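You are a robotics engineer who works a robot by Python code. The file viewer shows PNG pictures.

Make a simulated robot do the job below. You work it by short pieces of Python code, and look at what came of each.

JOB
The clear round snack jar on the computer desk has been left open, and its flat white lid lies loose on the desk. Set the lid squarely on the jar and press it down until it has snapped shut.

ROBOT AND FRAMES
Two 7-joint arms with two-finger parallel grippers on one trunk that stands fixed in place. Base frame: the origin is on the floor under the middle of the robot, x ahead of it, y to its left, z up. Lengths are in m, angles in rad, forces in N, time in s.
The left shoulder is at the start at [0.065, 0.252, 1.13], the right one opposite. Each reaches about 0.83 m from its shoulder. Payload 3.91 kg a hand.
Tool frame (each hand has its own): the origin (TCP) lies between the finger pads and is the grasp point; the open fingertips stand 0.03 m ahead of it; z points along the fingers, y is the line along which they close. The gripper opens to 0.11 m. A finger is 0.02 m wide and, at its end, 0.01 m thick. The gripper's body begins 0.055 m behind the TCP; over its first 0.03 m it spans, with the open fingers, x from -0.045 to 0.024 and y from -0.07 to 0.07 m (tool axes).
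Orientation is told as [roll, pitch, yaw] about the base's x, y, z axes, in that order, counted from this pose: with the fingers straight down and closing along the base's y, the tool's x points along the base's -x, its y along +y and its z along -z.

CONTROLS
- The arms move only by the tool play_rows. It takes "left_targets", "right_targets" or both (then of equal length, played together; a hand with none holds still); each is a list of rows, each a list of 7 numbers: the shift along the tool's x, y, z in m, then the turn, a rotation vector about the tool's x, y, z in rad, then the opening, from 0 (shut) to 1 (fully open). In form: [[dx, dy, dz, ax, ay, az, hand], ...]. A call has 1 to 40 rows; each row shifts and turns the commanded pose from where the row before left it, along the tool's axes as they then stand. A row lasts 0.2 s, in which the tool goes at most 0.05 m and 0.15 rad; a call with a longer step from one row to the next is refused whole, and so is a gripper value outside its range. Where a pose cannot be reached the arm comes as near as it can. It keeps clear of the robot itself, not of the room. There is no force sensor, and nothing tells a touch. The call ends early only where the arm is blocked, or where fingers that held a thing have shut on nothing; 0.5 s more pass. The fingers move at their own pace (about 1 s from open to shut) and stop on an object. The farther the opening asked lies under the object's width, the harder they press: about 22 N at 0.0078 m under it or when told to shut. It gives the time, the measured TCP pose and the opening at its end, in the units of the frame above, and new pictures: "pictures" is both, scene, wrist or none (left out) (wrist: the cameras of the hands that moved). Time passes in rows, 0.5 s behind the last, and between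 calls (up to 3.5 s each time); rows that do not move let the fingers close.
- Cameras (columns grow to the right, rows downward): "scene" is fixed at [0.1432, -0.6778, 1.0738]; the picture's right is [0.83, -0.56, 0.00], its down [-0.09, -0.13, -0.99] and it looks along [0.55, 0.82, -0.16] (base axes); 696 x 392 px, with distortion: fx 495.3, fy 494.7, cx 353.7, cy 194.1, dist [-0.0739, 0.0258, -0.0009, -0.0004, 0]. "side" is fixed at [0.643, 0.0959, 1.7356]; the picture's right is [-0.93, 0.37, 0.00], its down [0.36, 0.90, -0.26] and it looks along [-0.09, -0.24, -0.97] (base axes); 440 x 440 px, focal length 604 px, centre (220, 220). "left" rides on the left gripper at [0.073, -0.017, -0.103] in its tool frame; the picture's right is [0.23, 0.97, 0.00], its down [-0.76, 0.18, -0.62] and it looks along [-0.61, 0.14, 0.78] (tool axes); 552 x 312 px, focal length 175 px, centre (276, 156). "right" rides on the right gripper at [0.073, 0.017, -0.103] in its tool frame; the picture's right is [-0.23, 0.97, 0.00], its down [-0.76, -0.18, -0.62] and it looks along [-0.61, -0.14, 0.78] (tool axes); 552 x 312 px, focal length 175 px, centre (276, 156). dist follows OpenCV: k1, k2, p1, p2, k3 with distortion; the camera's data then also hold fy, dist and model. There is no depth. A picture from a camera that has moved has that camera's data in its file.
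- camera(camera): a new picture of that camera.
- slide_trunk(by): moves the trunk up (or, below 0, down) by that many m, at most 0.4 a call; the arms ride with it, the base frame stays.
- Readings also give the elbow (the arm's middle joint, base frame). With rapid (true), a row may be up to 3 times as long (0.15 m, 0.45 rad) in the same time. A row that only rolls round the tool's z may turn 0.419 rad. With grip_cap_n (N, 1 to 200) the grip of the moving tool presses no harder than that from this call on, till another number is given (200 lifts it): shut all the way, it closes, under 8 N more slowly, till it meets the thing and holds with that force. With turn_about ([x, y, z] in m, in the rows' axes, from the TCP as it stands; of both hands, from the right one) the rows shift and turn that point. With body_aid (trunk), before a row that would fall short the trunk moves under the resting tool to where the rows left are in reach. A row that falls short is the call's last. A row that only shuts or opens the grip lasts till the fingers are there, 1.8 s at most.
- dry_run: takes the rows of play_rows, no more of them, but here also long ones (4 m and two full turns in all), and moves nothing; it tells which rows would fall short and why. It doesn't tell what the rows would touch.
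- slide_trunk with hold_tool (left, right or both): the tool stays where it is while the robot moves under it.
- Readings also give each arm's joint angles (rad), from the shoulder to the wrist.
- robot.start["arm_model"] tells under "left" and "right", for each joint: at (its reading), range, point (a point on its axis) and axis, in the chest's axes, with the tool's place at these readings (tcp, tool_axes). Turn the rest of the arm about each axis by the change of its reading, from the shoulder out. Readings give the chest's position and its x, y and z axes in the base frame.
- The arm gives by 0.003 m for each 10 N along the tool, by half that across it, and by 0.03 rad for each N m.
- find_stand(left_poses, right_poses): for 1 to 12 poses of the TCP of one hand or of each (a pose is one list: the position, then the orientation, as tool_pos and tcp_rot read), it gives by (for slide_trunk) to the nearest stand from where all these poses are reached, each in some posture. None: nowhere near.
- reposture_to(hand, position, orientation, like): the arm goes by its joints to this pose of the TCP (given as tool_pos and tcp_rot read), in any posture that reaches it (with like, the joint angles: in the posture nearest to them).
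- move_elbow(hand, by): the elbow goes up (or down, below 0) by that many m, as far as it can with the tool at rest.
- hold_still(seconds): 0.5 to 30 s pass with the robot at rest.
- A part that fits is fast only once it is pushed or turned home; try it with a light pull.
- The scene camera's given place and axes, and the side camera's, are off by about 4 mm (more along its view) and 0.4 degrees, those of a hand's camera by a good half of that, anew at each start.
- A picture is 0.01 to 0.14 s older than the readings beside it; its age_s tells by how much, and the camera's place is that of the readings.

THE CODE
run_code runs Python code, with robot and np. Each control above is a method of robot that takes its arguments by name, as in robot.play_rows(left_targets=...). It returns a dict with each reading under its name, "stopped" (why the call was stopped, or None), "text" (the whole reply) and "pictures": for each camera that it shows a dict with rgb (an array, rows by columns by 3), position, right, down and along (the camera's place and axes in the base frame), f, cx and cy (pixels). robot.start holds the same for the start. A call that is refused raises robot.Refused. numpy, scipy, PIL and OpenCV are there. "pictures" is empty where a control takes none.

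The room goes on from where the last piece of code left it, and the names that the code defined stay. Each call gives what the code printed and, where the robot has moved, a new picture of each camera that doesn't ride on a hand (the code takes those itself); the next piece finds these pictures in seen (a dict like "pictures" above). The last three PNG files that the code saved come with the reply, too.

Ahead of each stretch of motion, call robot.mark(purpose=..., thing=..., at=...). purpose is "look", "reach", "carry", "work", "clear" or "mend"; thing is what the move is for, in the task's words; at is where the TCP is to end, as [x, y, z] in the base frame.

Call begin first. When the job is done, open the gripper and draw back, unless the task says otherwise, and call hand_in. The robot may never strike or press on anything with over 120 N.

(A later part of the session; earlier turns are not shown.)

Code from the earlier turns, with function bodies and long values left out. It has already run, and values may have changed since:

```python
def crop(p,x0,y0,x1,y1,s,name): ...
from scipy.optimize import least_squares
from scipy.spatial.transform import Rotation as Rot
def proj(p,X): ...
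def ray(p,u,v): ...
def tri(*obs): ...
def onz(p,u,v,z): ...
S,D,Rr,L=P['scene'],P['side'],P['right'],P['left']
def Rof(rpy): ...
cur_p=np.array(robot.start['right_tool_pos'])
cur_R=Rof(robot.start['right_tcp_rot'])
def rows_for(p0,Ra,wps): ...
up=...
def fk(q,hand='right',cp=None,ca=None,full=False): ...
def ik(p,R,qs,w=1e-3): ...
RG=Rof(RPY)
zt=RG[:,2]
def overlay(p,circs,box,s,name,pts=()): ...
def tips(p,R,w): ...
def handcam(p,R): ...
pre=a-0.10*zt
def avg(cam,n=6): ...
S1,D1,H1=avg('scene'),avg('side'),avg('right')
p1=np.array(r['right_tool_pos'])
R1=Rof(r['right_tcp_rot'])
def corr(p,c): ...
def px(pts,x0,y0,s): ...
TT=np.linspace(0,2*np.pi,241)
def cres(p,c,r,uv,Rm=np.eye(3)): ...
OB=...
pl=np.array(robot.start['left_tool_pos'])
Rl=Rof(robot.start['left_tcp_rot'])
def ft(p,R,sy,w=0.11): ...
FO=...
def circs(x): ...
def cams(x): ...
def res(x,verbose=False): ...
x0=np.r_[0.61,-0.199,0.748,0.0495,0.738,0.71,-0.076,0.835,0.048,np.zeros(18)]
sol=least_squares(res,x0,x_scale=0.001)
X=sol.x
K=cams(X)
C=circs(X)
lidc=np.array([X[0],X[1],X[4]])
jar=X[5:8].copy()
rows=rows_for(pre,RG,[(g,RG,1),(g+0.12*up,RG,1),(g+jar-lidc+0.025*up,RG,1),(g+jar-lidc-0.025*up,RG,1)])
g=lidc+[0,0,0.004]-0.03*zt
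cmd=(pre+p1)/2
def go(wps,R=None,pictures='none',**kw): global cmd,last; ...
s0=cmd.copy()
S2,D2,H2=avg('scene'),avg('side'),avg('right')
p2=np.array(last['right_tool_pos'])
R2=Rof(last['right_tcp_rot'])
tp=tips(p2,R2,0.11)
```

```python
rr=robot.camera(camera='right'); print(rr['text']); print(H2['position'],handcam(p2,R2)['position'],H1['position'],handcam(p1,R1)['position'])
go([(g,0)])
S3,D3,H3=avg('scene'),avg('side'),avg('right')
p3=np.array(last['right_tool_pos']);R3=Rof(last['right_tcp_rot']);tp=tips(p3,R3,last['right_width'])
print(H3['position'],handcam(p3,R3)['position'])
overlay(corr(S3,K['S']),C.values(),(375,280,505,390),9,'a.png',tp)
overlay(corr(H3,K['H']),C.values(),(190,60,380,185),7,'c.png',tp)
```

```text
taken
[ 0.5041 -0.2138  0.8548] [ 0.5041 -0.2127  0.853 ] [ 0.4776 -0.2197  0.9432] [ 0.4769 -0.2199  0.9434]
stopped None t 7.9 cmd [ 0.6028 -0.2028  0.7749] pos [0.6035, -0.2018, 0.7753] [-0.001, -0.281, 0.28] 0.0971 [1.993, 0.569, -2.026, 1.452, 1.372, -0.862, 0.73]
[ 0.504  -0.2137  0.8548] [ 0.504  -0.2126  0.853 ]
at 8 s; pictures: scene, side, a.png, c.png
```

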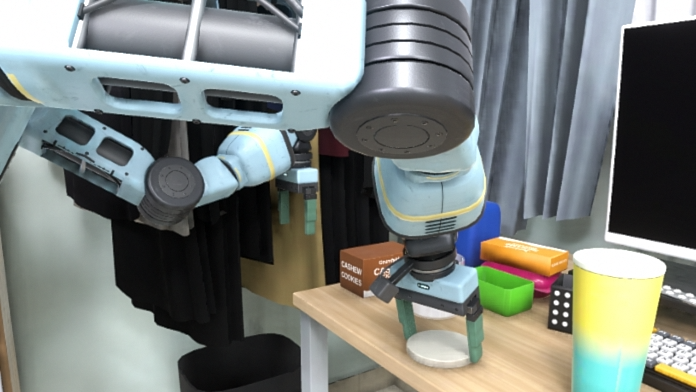

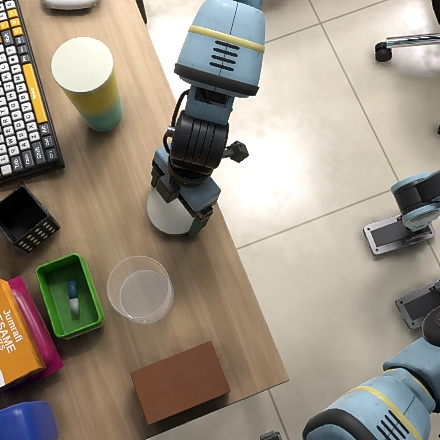

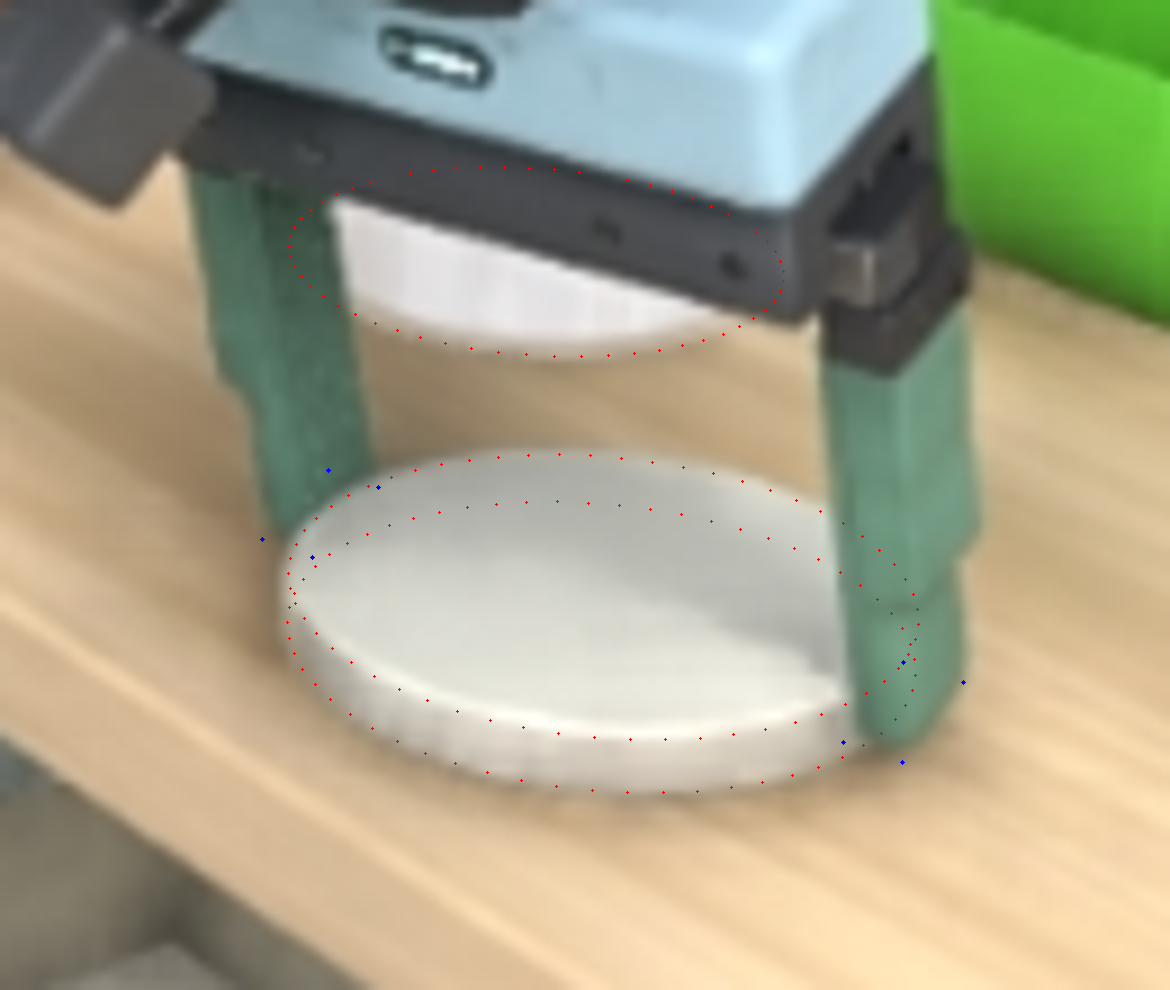

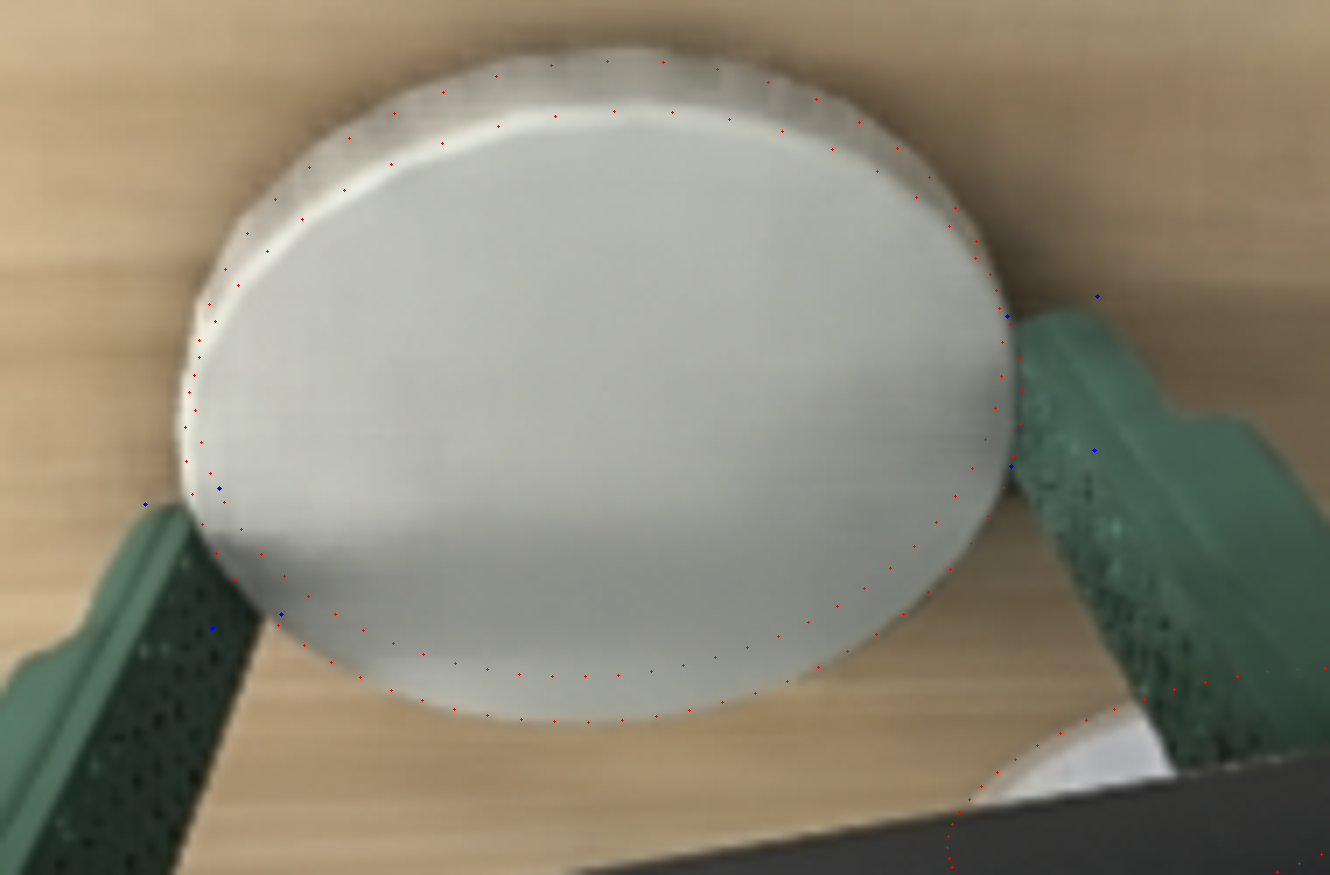

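```python
dxy=np.r_[(jar-lidc)[:2],0]; hj=jar[2]-lidc[2]
path=[(0,0.008),(0,0.028),(0.02,0.058),(0.08,0.088),(0.19,0.112),(0.37,0.125),(0.58,0.128),(0.77,0.126),(0.91,0.121),(0.98,0.115),(1,hj+0.016)]
robot.mark(purpose='carry',thing='lid',at=[float(x) for x in g+dxy+(hj-0.005)*up])
go([(g+s*dxy+h*up,0) for s,h in path])
S4,D4,H4=avg('scene'),avg('side'),avg('right')
p4=np.array(last['right_tool_pos']);R4=Rof(last['right_tcp_rot']);tp=tips(p4,R4,0.0995); c4=cmd.copy()
print(H4['position'],handcam(p4,R4)['position'])
def held(c): return [(np.array(C[k][0])+c-g,C[k][1]) for k in('lt','lb')]+[C['jt'],C['jb']]
overlay(corr(S4,K['S']),held(cmd),(390,215,490,325),11,'a.png',tp)
overlay(corr(D4,K['D']),held(cmd),(85,230,195,340),9,'b.png',tp)
overlay(corr(H4,K['H']),held(cmd),(195,0,360,175),7,'c.png',tp)
```

```text
stopped None t 10.5 cmd [ 0.7021 -0.0791  0.8845] pos [0.7032, -0.0788, 0.885] [0.0, -0.281, 0.283] 0.0971 [2.047, 0.113, -1.845, 0.815, 1.641, -1.115, 0.442]
[ 0.603  -0.0887  0.9633] [ 0.6038 -0.09    0.9627]
at 11 s; pictures: scene, side, a.png, b.png, c.png
```

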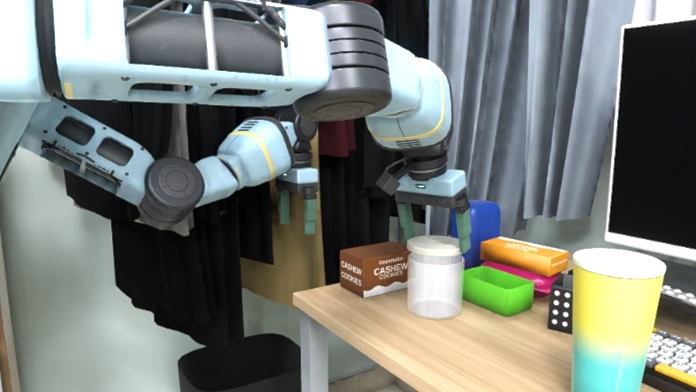

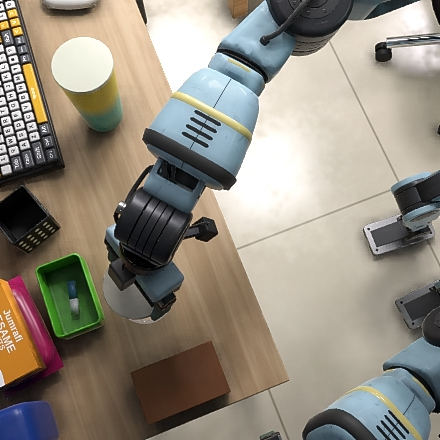

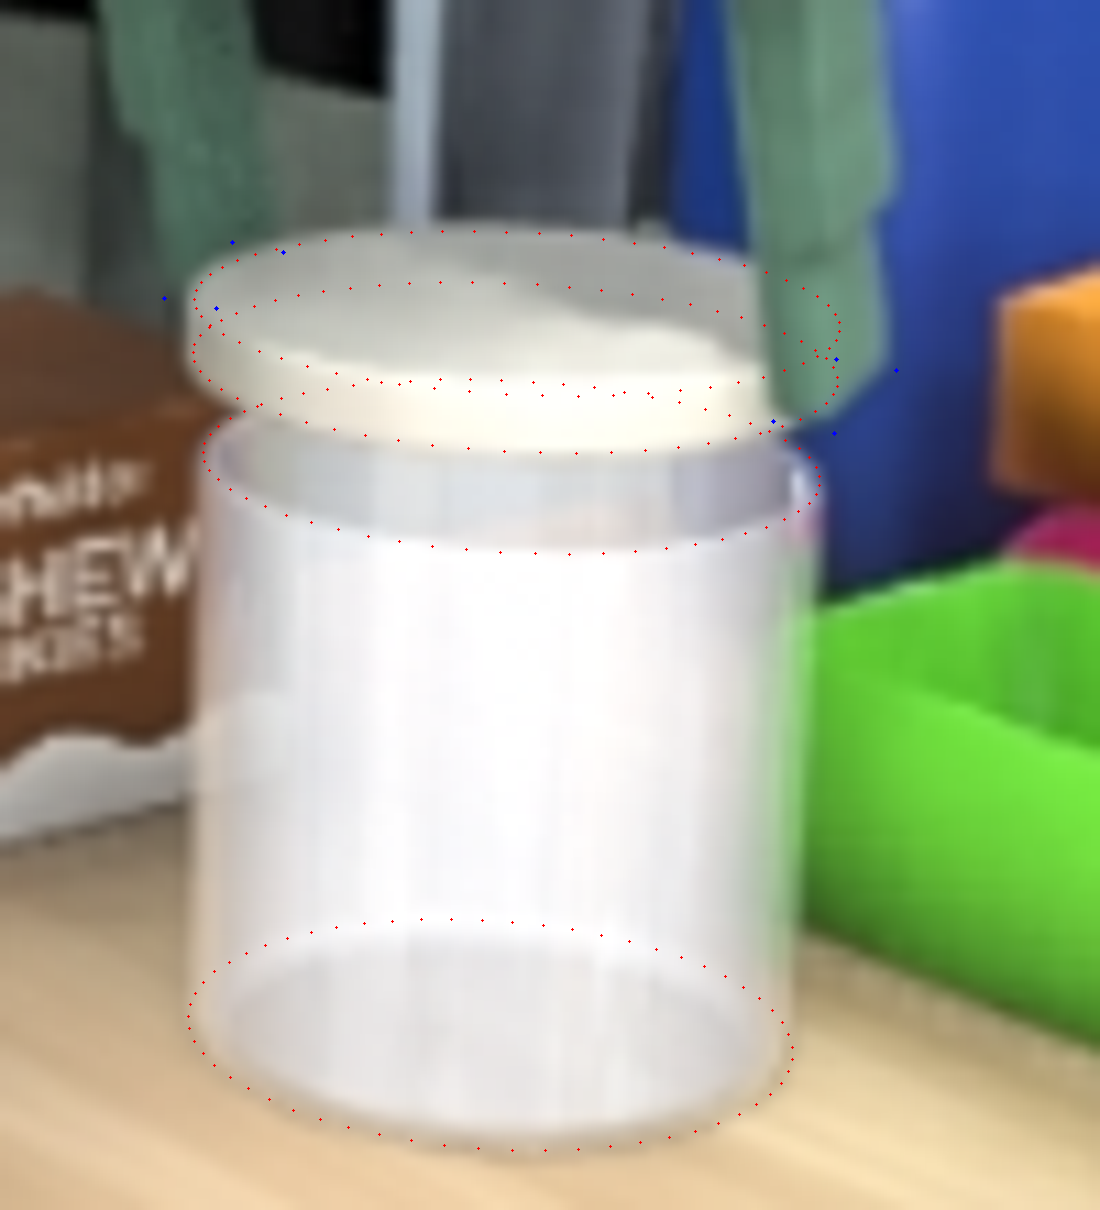

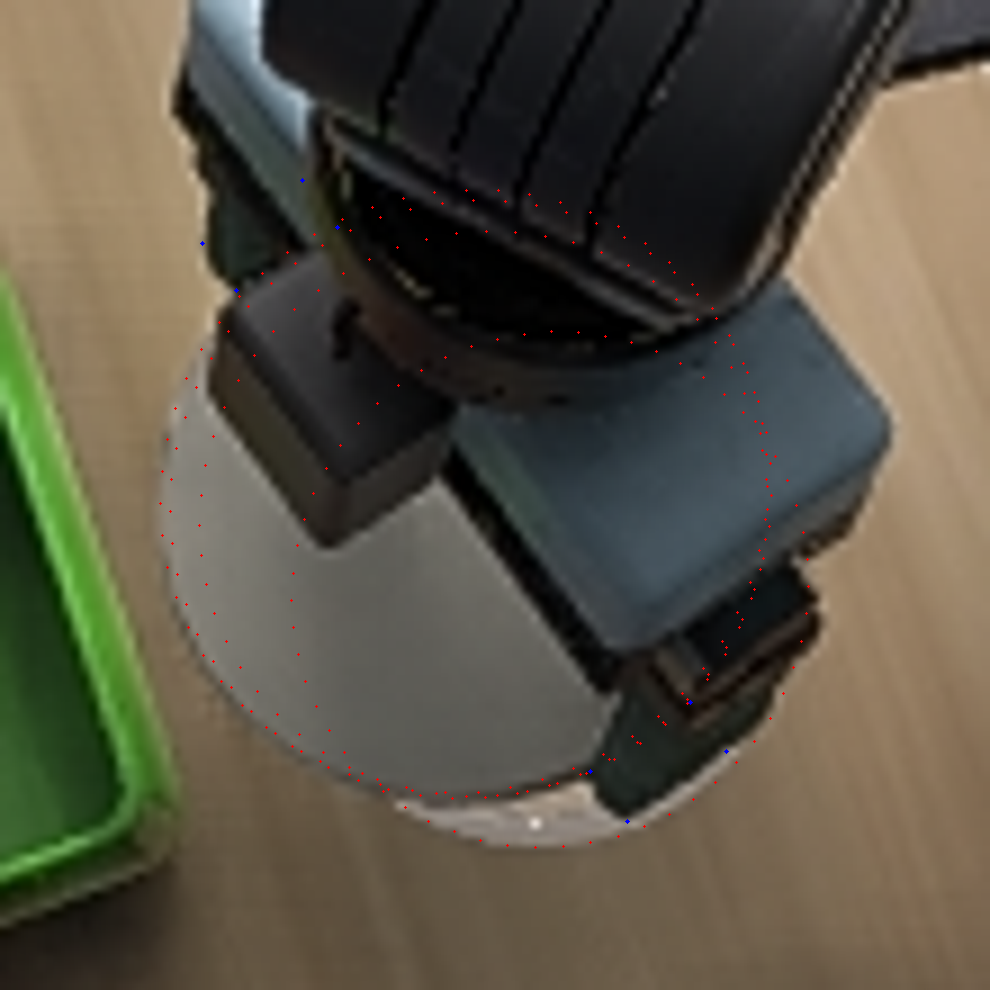

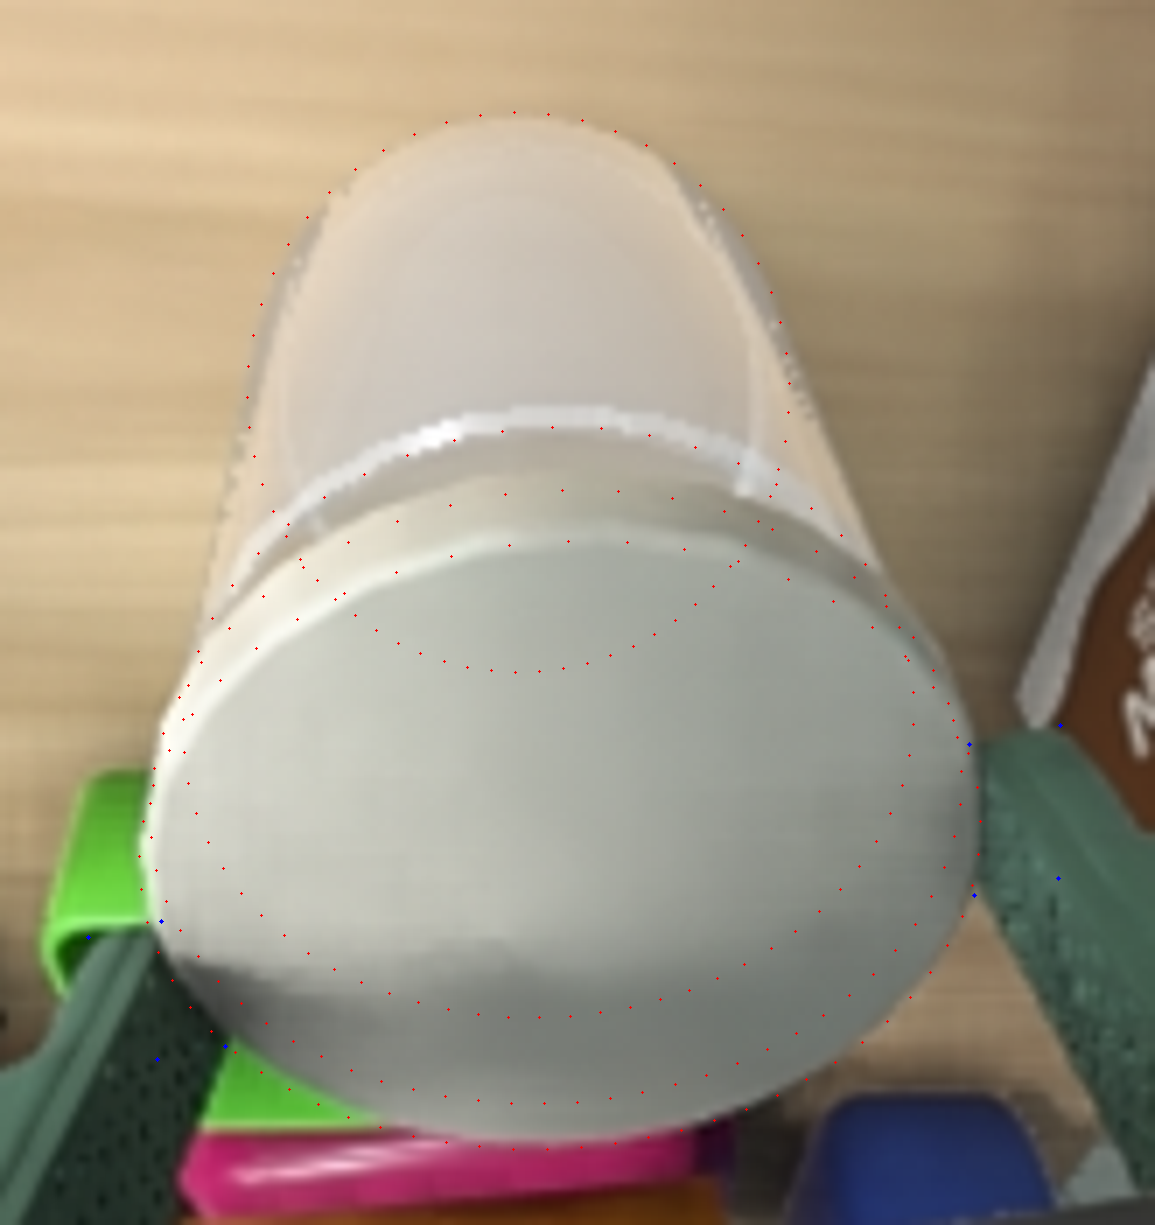

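```python
OB4=[
('S',S4,'ht',px([(186,300),(215,262),(290,236),(400,222),(470,220),(580,228),(700,247),(750,262),(260,345),(400,374),(560,385),(700,380)],390,215,11)),
('S',S4,'hb',px([(186,355),(205,383),(260,410),(400,443),(570,455),(700,445),(765,432)],390,215,11)),
('S',S4,'jt',px([(199,455),(825,490),(300,518),(400,540),(700,545),(770,528)],390,215,11)),
('D',D4,'ht',px([(200,350),(170,410),(157,500),(170,590),(215,680),(270,738),(340,778),(440,796),(520,787),(585,765)],85,230,9)),
('H4',H4,'ht',px([(140,850),(150,920),(180,985),(230,1040),(310,1090),(400,1125),(520,1143),(650,1133),(780,1090),(880,1020),(945,945),(975,865),(978,780),(600,522),(500,530),(400,556),(300,605),(220,675),(700,535),(800,572)],195,0,7)),
('H4',H4,'hb',px([(215,630),(280,568),(350,522),(450,485),(570,468),(680,478),(770,505),(860,555)],195,0,7)),
('H4',H4,'jt',px([(245,548),(300,494),(360,456),(440,421),(500,408),(560,404),(640,411),(720,436),(800,480),(850,528)],195,0,7)),
('H4',H4,'jb',px([(275,270),(330,195),(420,135),(520,116),(610,132),(680,175),(740,240)],195,0,7)),
('H2',H2,'lt',px([(180,430),(190,500),(225,565),(300,640),(420,700),(580,724),(720,705),(850,652),(960,560),(1010,460),(1021,380),(640,104),(500,122),(380,165),(270,245),(780,125),(880,168)],190,60,7)),
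('H2',H2,'lb',px([(240,225),(310,155),(400,100),(500,65),(630,52),(740,66),(840,104),(930,175)],190,60,7)),
]
ALL=[(('H1' if p is H1 else 'H0' if p is Rr else k),p,c,uv) for k,p,c,uv in OB]+OB4
def unpack(x):
    Cc={k:(*v,np.eye(3)) for k,v in circs(x).items()};Kk=cams(x)
    Rm=Rot.from_rotvec([x[30],x[31],0]).as_matrix()
    Cc['hb']=(x[27:30],x[3],Rm);Cc['ht']=(x[27:30]+Rm[:,2]*(x[2]-x[4]),x[3],Rm)
    for i,k in enumerate(['H0','H1','H2','H4']): Kk[k]=Kk['H']+x[32+6*i:38+6*i]
    return Cc,Kk
def res2(x,verbose=False):
    Cc,Kk=unpack(x);out=[]
    for k,p,c,uv in ALL:
        e=cres(corr(p,Kk[k]),Cc[c][0],Cc[c][1],uv,Cc[c][2]); out.append(e/0.5)
        if verbose: print(k,c,e.round(1))
    for k,p,Xx,o,sg in FO: out.append(((proj(corr(p,Kk[k]),Xx)-proj(p,Xx))[0]-o)/(sg*1.6))
    for k,sc in(('S',1),('D',1),('H',0.55)): out.append(Kk[k]/(sc*np.array([.003,.003,.006,.005,.005,.005])))
    out.append(x[32:]/np.tile([.0007]*3+[.002]*3,4))
    return np.concatenate(out)
sol2=least_squares(res2,np.r_[X,jar+0.016*up,0,0,np.zeros(24)],x_scale=0.001);Y=sol2.x;res2(Y,True)
print(Y[:9],Y[27:32]);print('lid-jar',Y[27:30]-Y[5:8], 'moved',Y[27:30]-Y[[0,1,4]],cmd-g)
C2,K2=unpack(Y)
```

```text
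S lt [ 0.5 -0.9 -0.5  0.1  0.4  0.5  0.1 -0.3 -0.   0.1  0.3  0.9  0.9  0.4  0.2 -0.1]
S lb [-0.5  0.   0.  -0.3 -0.2 -0.7]
D lt [-0.1 -0.1  0.2 -0.  -0.3 -0.3 -0.5 -0.3  0.  -0.1  0.4  0.5  0.2 -0.1 -0.2 -0.3]
H1 lt [ 0.3 -0.  -0.  -0.   0.   0.  -0.2 -0.5 -0.4 -0.2 -0.3 -0.3 -0.2  0.1  0.  -0.2 -0.6 -0.5]
H1 lb [-0.   0.1  0.2  0.3 -0.1]
H0 lt [ 0.2  0.1  0.2  0.2  0.  -0.1 -0.   0.  -0.1 -0.2]
D jt [ 0.4  0.6  0.8  0.4  0.1 -0.2  0.1  0.8  1.1  0.9  0.  -0.5 -0.4 -0.2]
D jb [-0.7 -0.2 -0.2 -0.2 -0.7]
S jt [ 0.1 -0.4  0.1  0.2 -0.1 -0.8  0.5  0.2 -0.7 -1.4 -0.7]
S jb [-0.2 -0.3  0.3  0.2 -0.1 -1.  -0.1]
H1 jb [-0.5 -0.3 -0.3 -0.1  0.1]
S ht [ 0.4  0.   0.2  0.3  0.3  0.1 -0.  -0.2 -0.1 -0.3 -0.3 -0. ]
S hb [0.3 0.3 0.2 0.3 0.4 0.3 0.3]
S jt [ 0.1  0.7 -0.5 -0.5 -0.1  0.1]
D ht [-0.   0.3  0.1  0.   0.1  0.3  0.4  0.1 -0.1 -0. ]
H4 ht [ 0.3  0.3  0.4  0.2 -0.3 -0.2 -0.   0.2  0.3 -0.1  0.1 -0.3 -0.3  0.1 -0.  -0.1 -0.2 -0.5 -0.1 -0.7]
H4 hb [ 0.1 -0.1  0.1  0.1  0.3  0.2  0.4  0.8]
H4 jt [ 0.1  0.  -0.1  0.3  0.4  0.4  0.4  0.2  0.5  0.4]
H4 jb [-0.1 -0.5 -0.7 -0.7 -0.5 -0.7 -0.4]
H2 lt [ 0.3  0.2 -0.3 -0.4 -0.1  0.1  0.1  0.2  0.3 -0.2  0.   0.1 -0.4 -0.3 -0.4  0.1  0.2]
H2 lb [ 0.6  0.1 -0.   0.  -0.1 -0.   0.  -0.2]
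[ 0.6096 -0.2008  0.7507  0.0495  0.7413  0.7091 -0.0772  0.8341  0.0475] [ 0.7092 -0.0767  0.8506 -0.0009  0.0012]
lid-jar [0.0001 0.0005 0.0165] moved [0.0996 0.1241 0.1094] [0.0993 0.1237 0.1096]
at 11 s; pictures: none, as the robot has not moved
```

```python
off=np.array([-0.0001,-0.0004,0])
go([(c4+off+h*up,0) for h in(-0.005,-0.011,-0.016,-0.019,-0.021)])
def look(n=5):
    s,h=avg('scene',n),avg('right',n)
    cc=[(C2['jt'][0],C2['jt'][1]),(C2['jb'][0],C2['jb'][1])]
    overlay(corr(s,K2['S']),cc,(390,215,490,325),11,'a.png')
    overlay(corr(h,K2['H']),cc[1:],(195,0,360,175),7,'c.png')
    return s,h
S5,H5=look()
```

```text
stopped None t 11.7 cmd [ 0.702  -0.0795  0.8635] pos [0.7027, -0.0784, 0.8721] [0.003, -0.288, 0.279] 0.0971 [2.021, 0.112, -1.843, 0.805, 1.621, -1.089, 0.442]
at 12 s; pictures: scene, side, a.png, c.png
```

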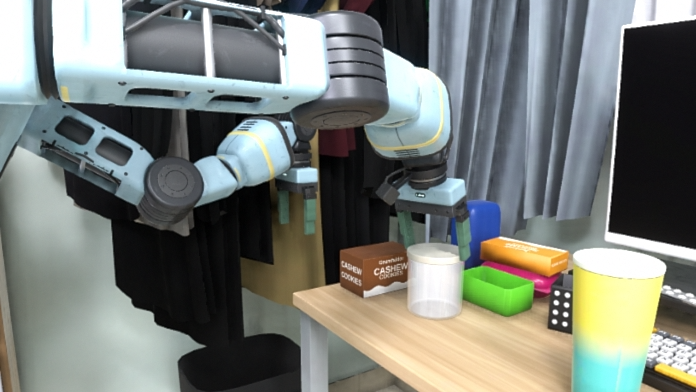

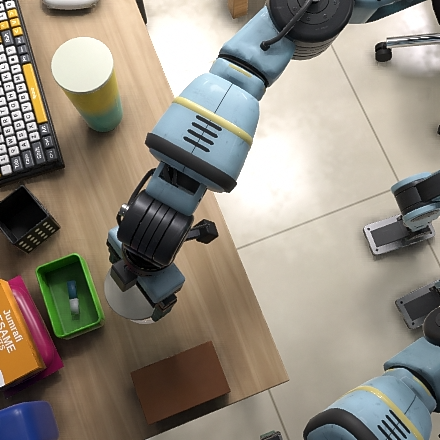

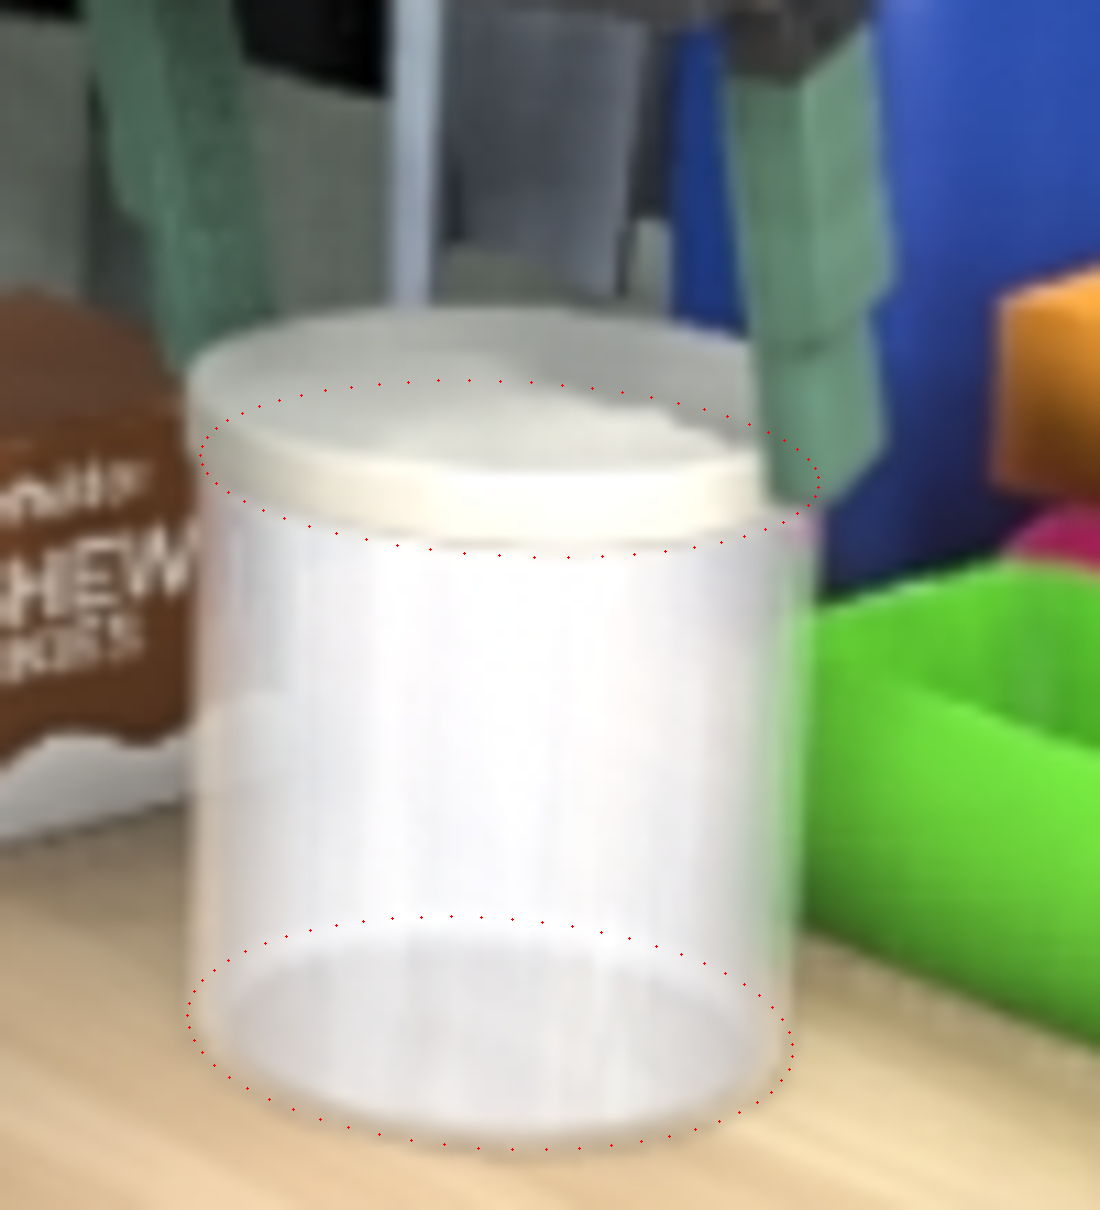

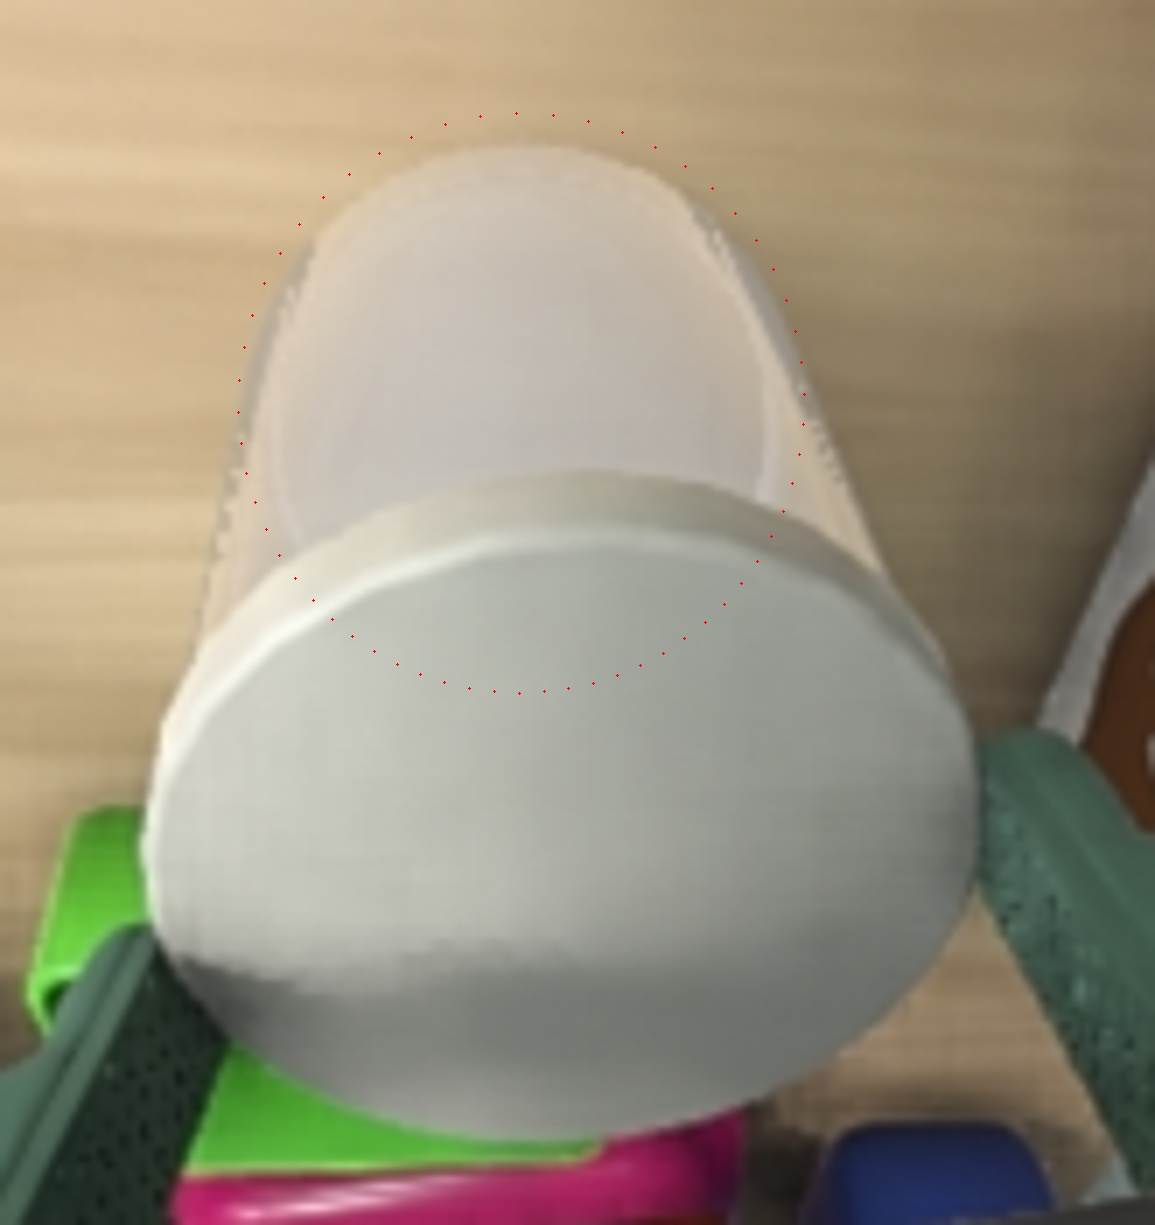

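```python
p5=np.array(last['right_tool_pos']);R5=Rof(last['right_tcp_rot']); print(last['text'])
hc=handcam(p5,R5); print(H5['position'],hc['position'],H5['along'],hc['along'],H4['along'])
S5,H5,D5=avg('scene',12),avg('right',8),avg('side',8); L5=avg('left',8)
print(H5['position'],H5['along'],H5['age_s'])
def enh(p,lo=120):
    q=dict(p);q['rgb']=np.clip((p['rgb'].astype(float)-lo)*255/(255-lo),0,255).astype(np.uint8);return q
overlay(enh(S5),[],(398,232,478,282),15,'a.png')
overlay(corr(D5,K2['D']),[(Y[27:30]+[0,0,-0.013+0.0094],Y[3])],(85,230,195,340),9,'b.png')
overlay(L5,[],(0,50,130,210),7,'c.png')
```

```text
t: 11.7
left_tool_pos: [0.6094, 0.2509, 0.8646]
left_tcp_rot: [0.002, -0.004, 0.001]
left_width: 0.11
left_joint angles: [1.36, -0.281, 0.429, 1.271, -0.56, -2.005, -0.337]
left_elbow: [0.3317, 0.1748, 0.9445]
right_tool_pos: [0.7027, -0.0784, 0.8721]
right_tcp_rot: [0.003, -0.288, 0.279]
right_width: 0.0971
right_joint angles: [2.021, 0.112, -1.843, 0.805, 1.621, -1.089, 0.442]
right_elbow: [0.3984, -0.2617, 1.1152]
right joints allow a turn about the tool's z of: [2.618, -3.316]
trunk travel left (down, up): [-0.394, 0.121]
chest position: [0.0449, -0.0005, 1.1408]
chest axes: [[0.8892, 0.0, -0.4576], [0.0, 1.0, -0.0001], [0.4576, 0.0001, 0.8892]]
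[ 0.6044 -0.0899  0.9499] [ 0.6028 -0.0897  0.9491] [ 0.8127  0.0864 -0.5763] [ 0.8124  0.085  -0.577 ] [ 0.8082  0.085  -0.5827]
[ 0.6044 -0.0899  0.9499] [ 0.8127  0.0864 -0.5763] 0.113
at 12 s; pictures: a.png, b.png, c.png
```

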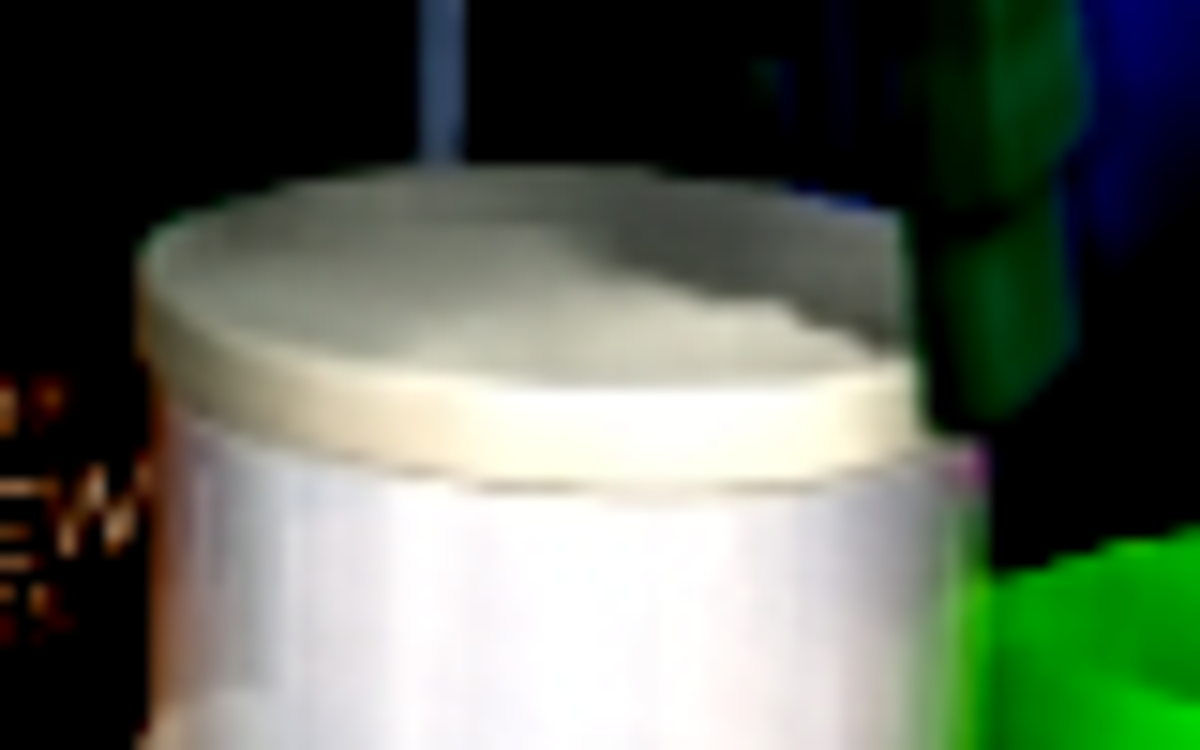

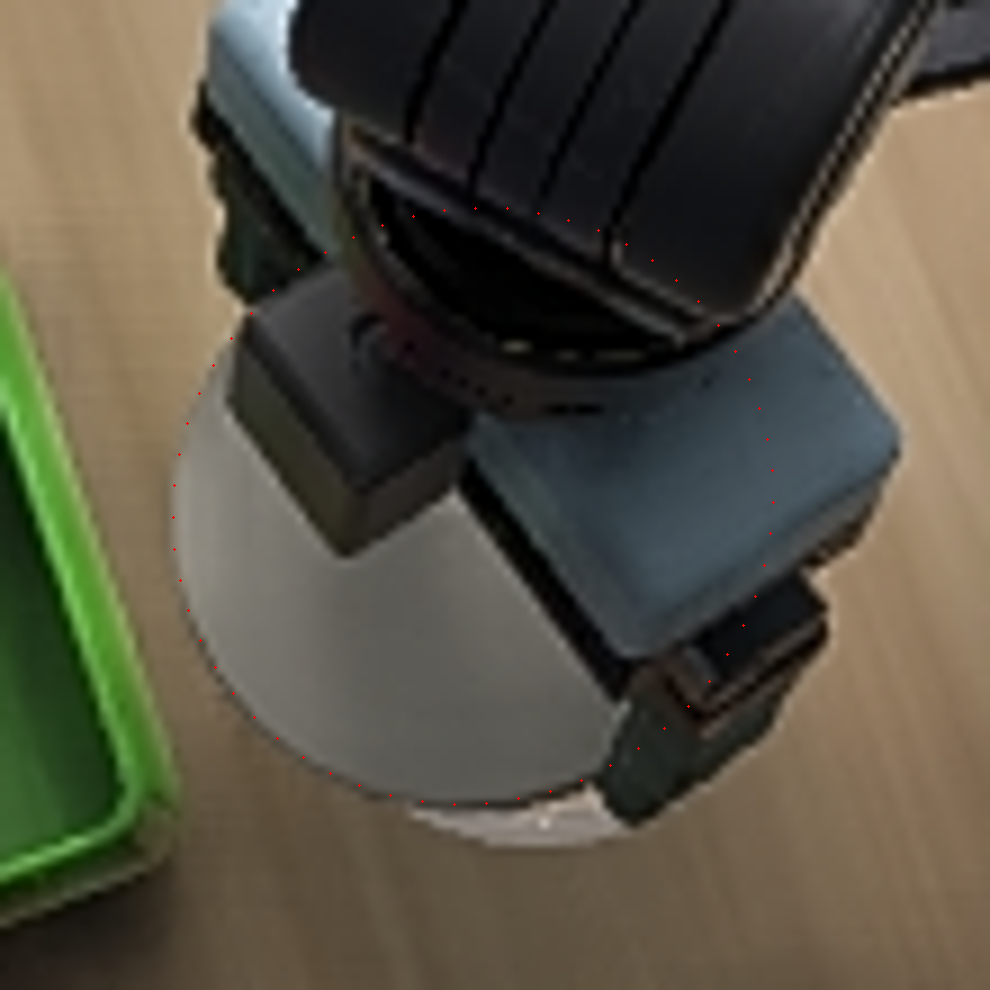

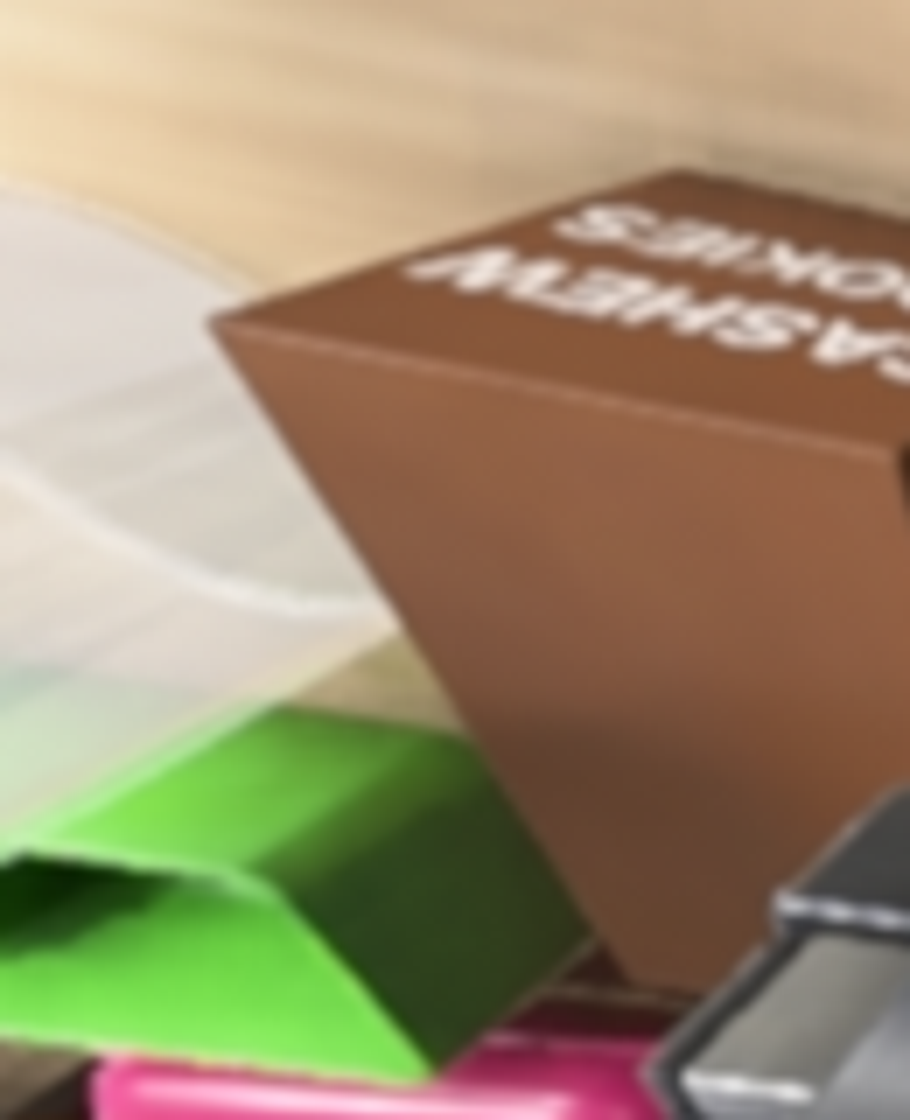

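```python
c5=cmd.copy()
robot.mark(purpose='work',thing='lid',at=[float(x) for x in c5-0.008*up])
go([(c5+h*up,0) for h in(-0.002,-0.004,-0.006,-0.008,-0.008)])
S6,H6=look()
```

```text
stopped None t 12.8 cmd [ 0.702  -0.0795  0.8555] pos [0.7026, -0.0789, 0.8711] [0.002, -0.3, 0.279] 0.0971 [2.016, 0.112, -1.84, 0.805, 1.613, -1.082, 0.443]
at 13 s; pictures: scene, side, a.png, c.png
```

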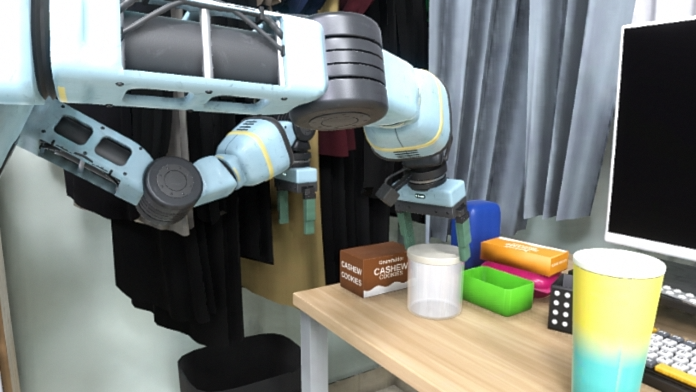

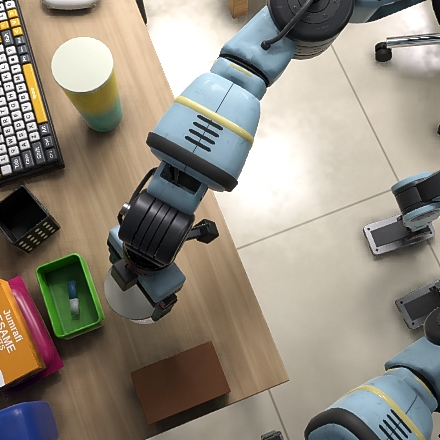

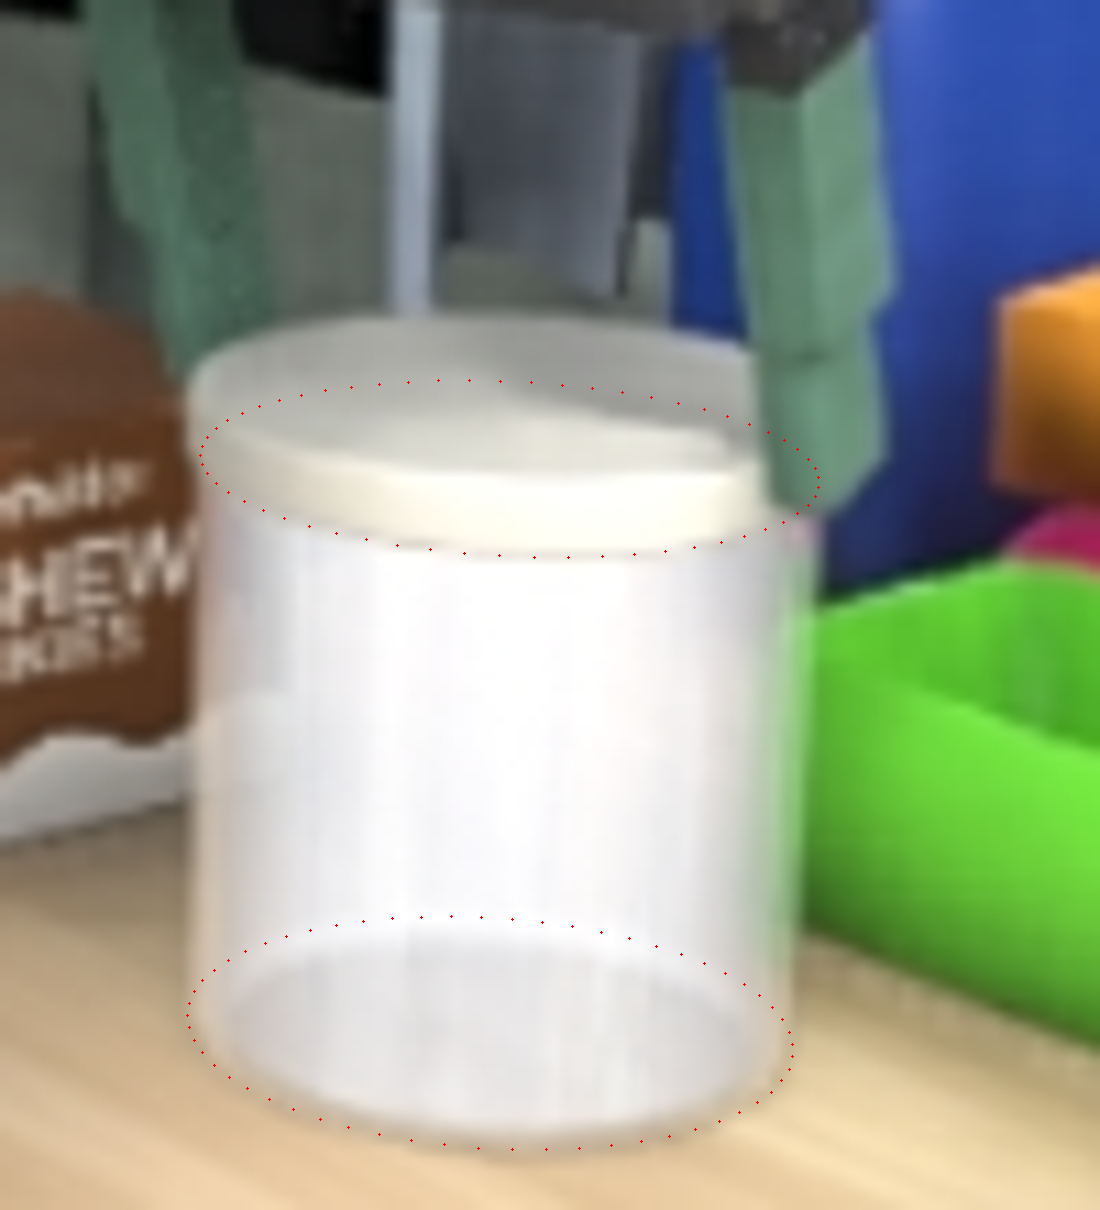

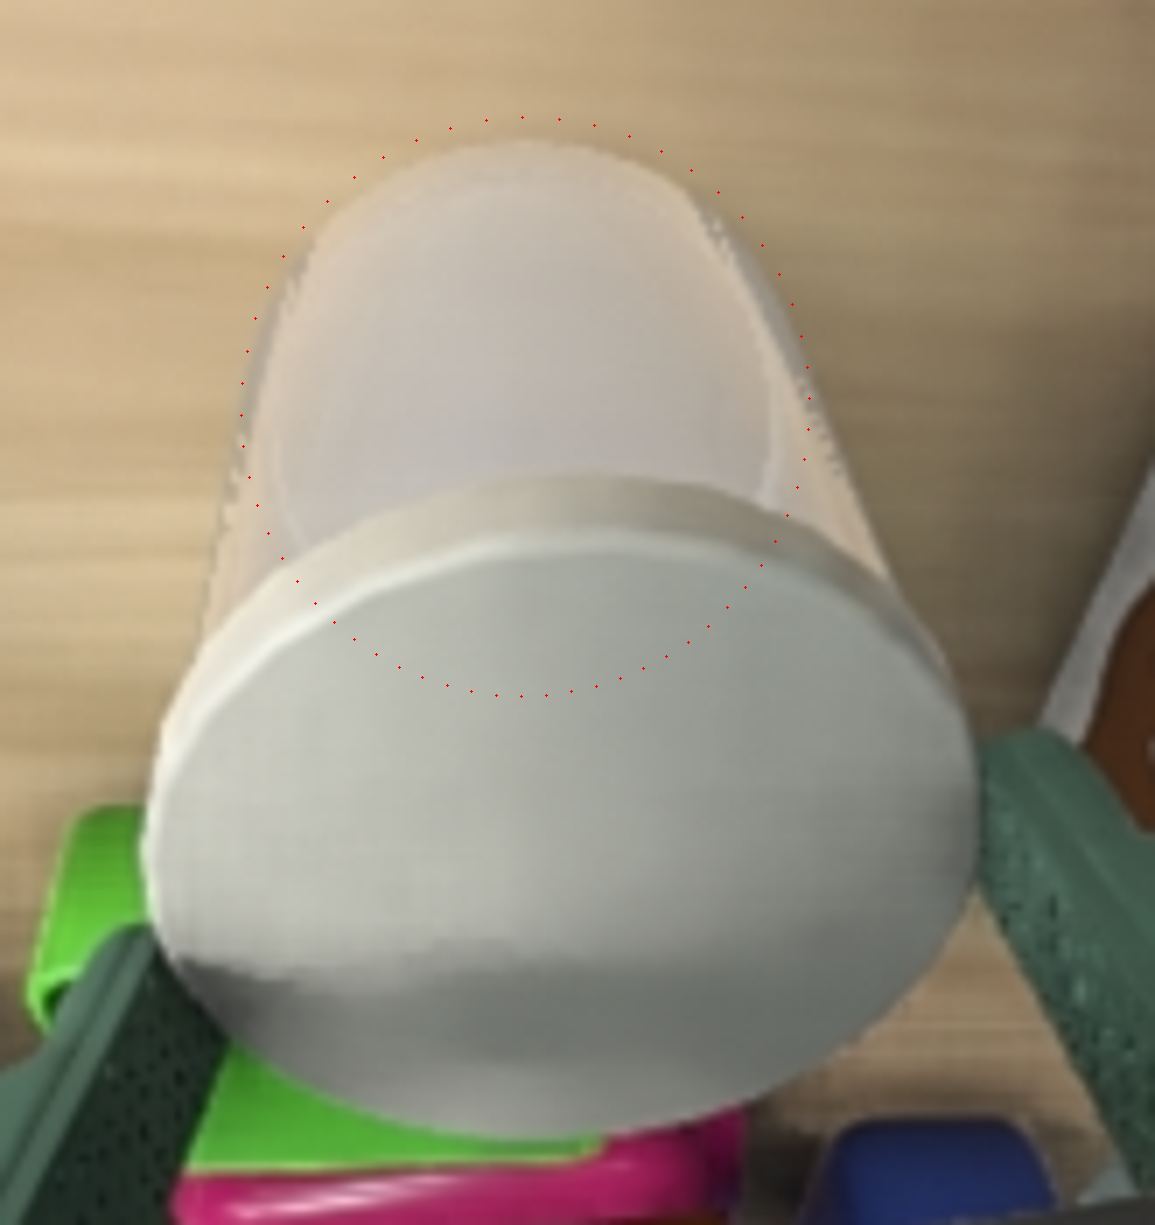

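```python
c6=cmd.copy(); xy=np.r_[c6[:2],0]
robot.mark(purpose='work',thing='lid',at=[float(x) for x in xy+0.877*up])
go([(xy+z*up,0) for z in(0.861,0.868,0.873,0.877)])
S7,H7=look()
```

```text
stopped None t 14.0 cmd [ 0.702  -0.0795  0.877 ] pos [0.702, -0.0805, 0.8751] [0.001, -0.279, 0.278] 0.0972 [2.047, 0.115, -1.874, 0.819, 1.658, -1.091, 0.443]
at 14 s; pictures: scene, side, a.png, c.png
```

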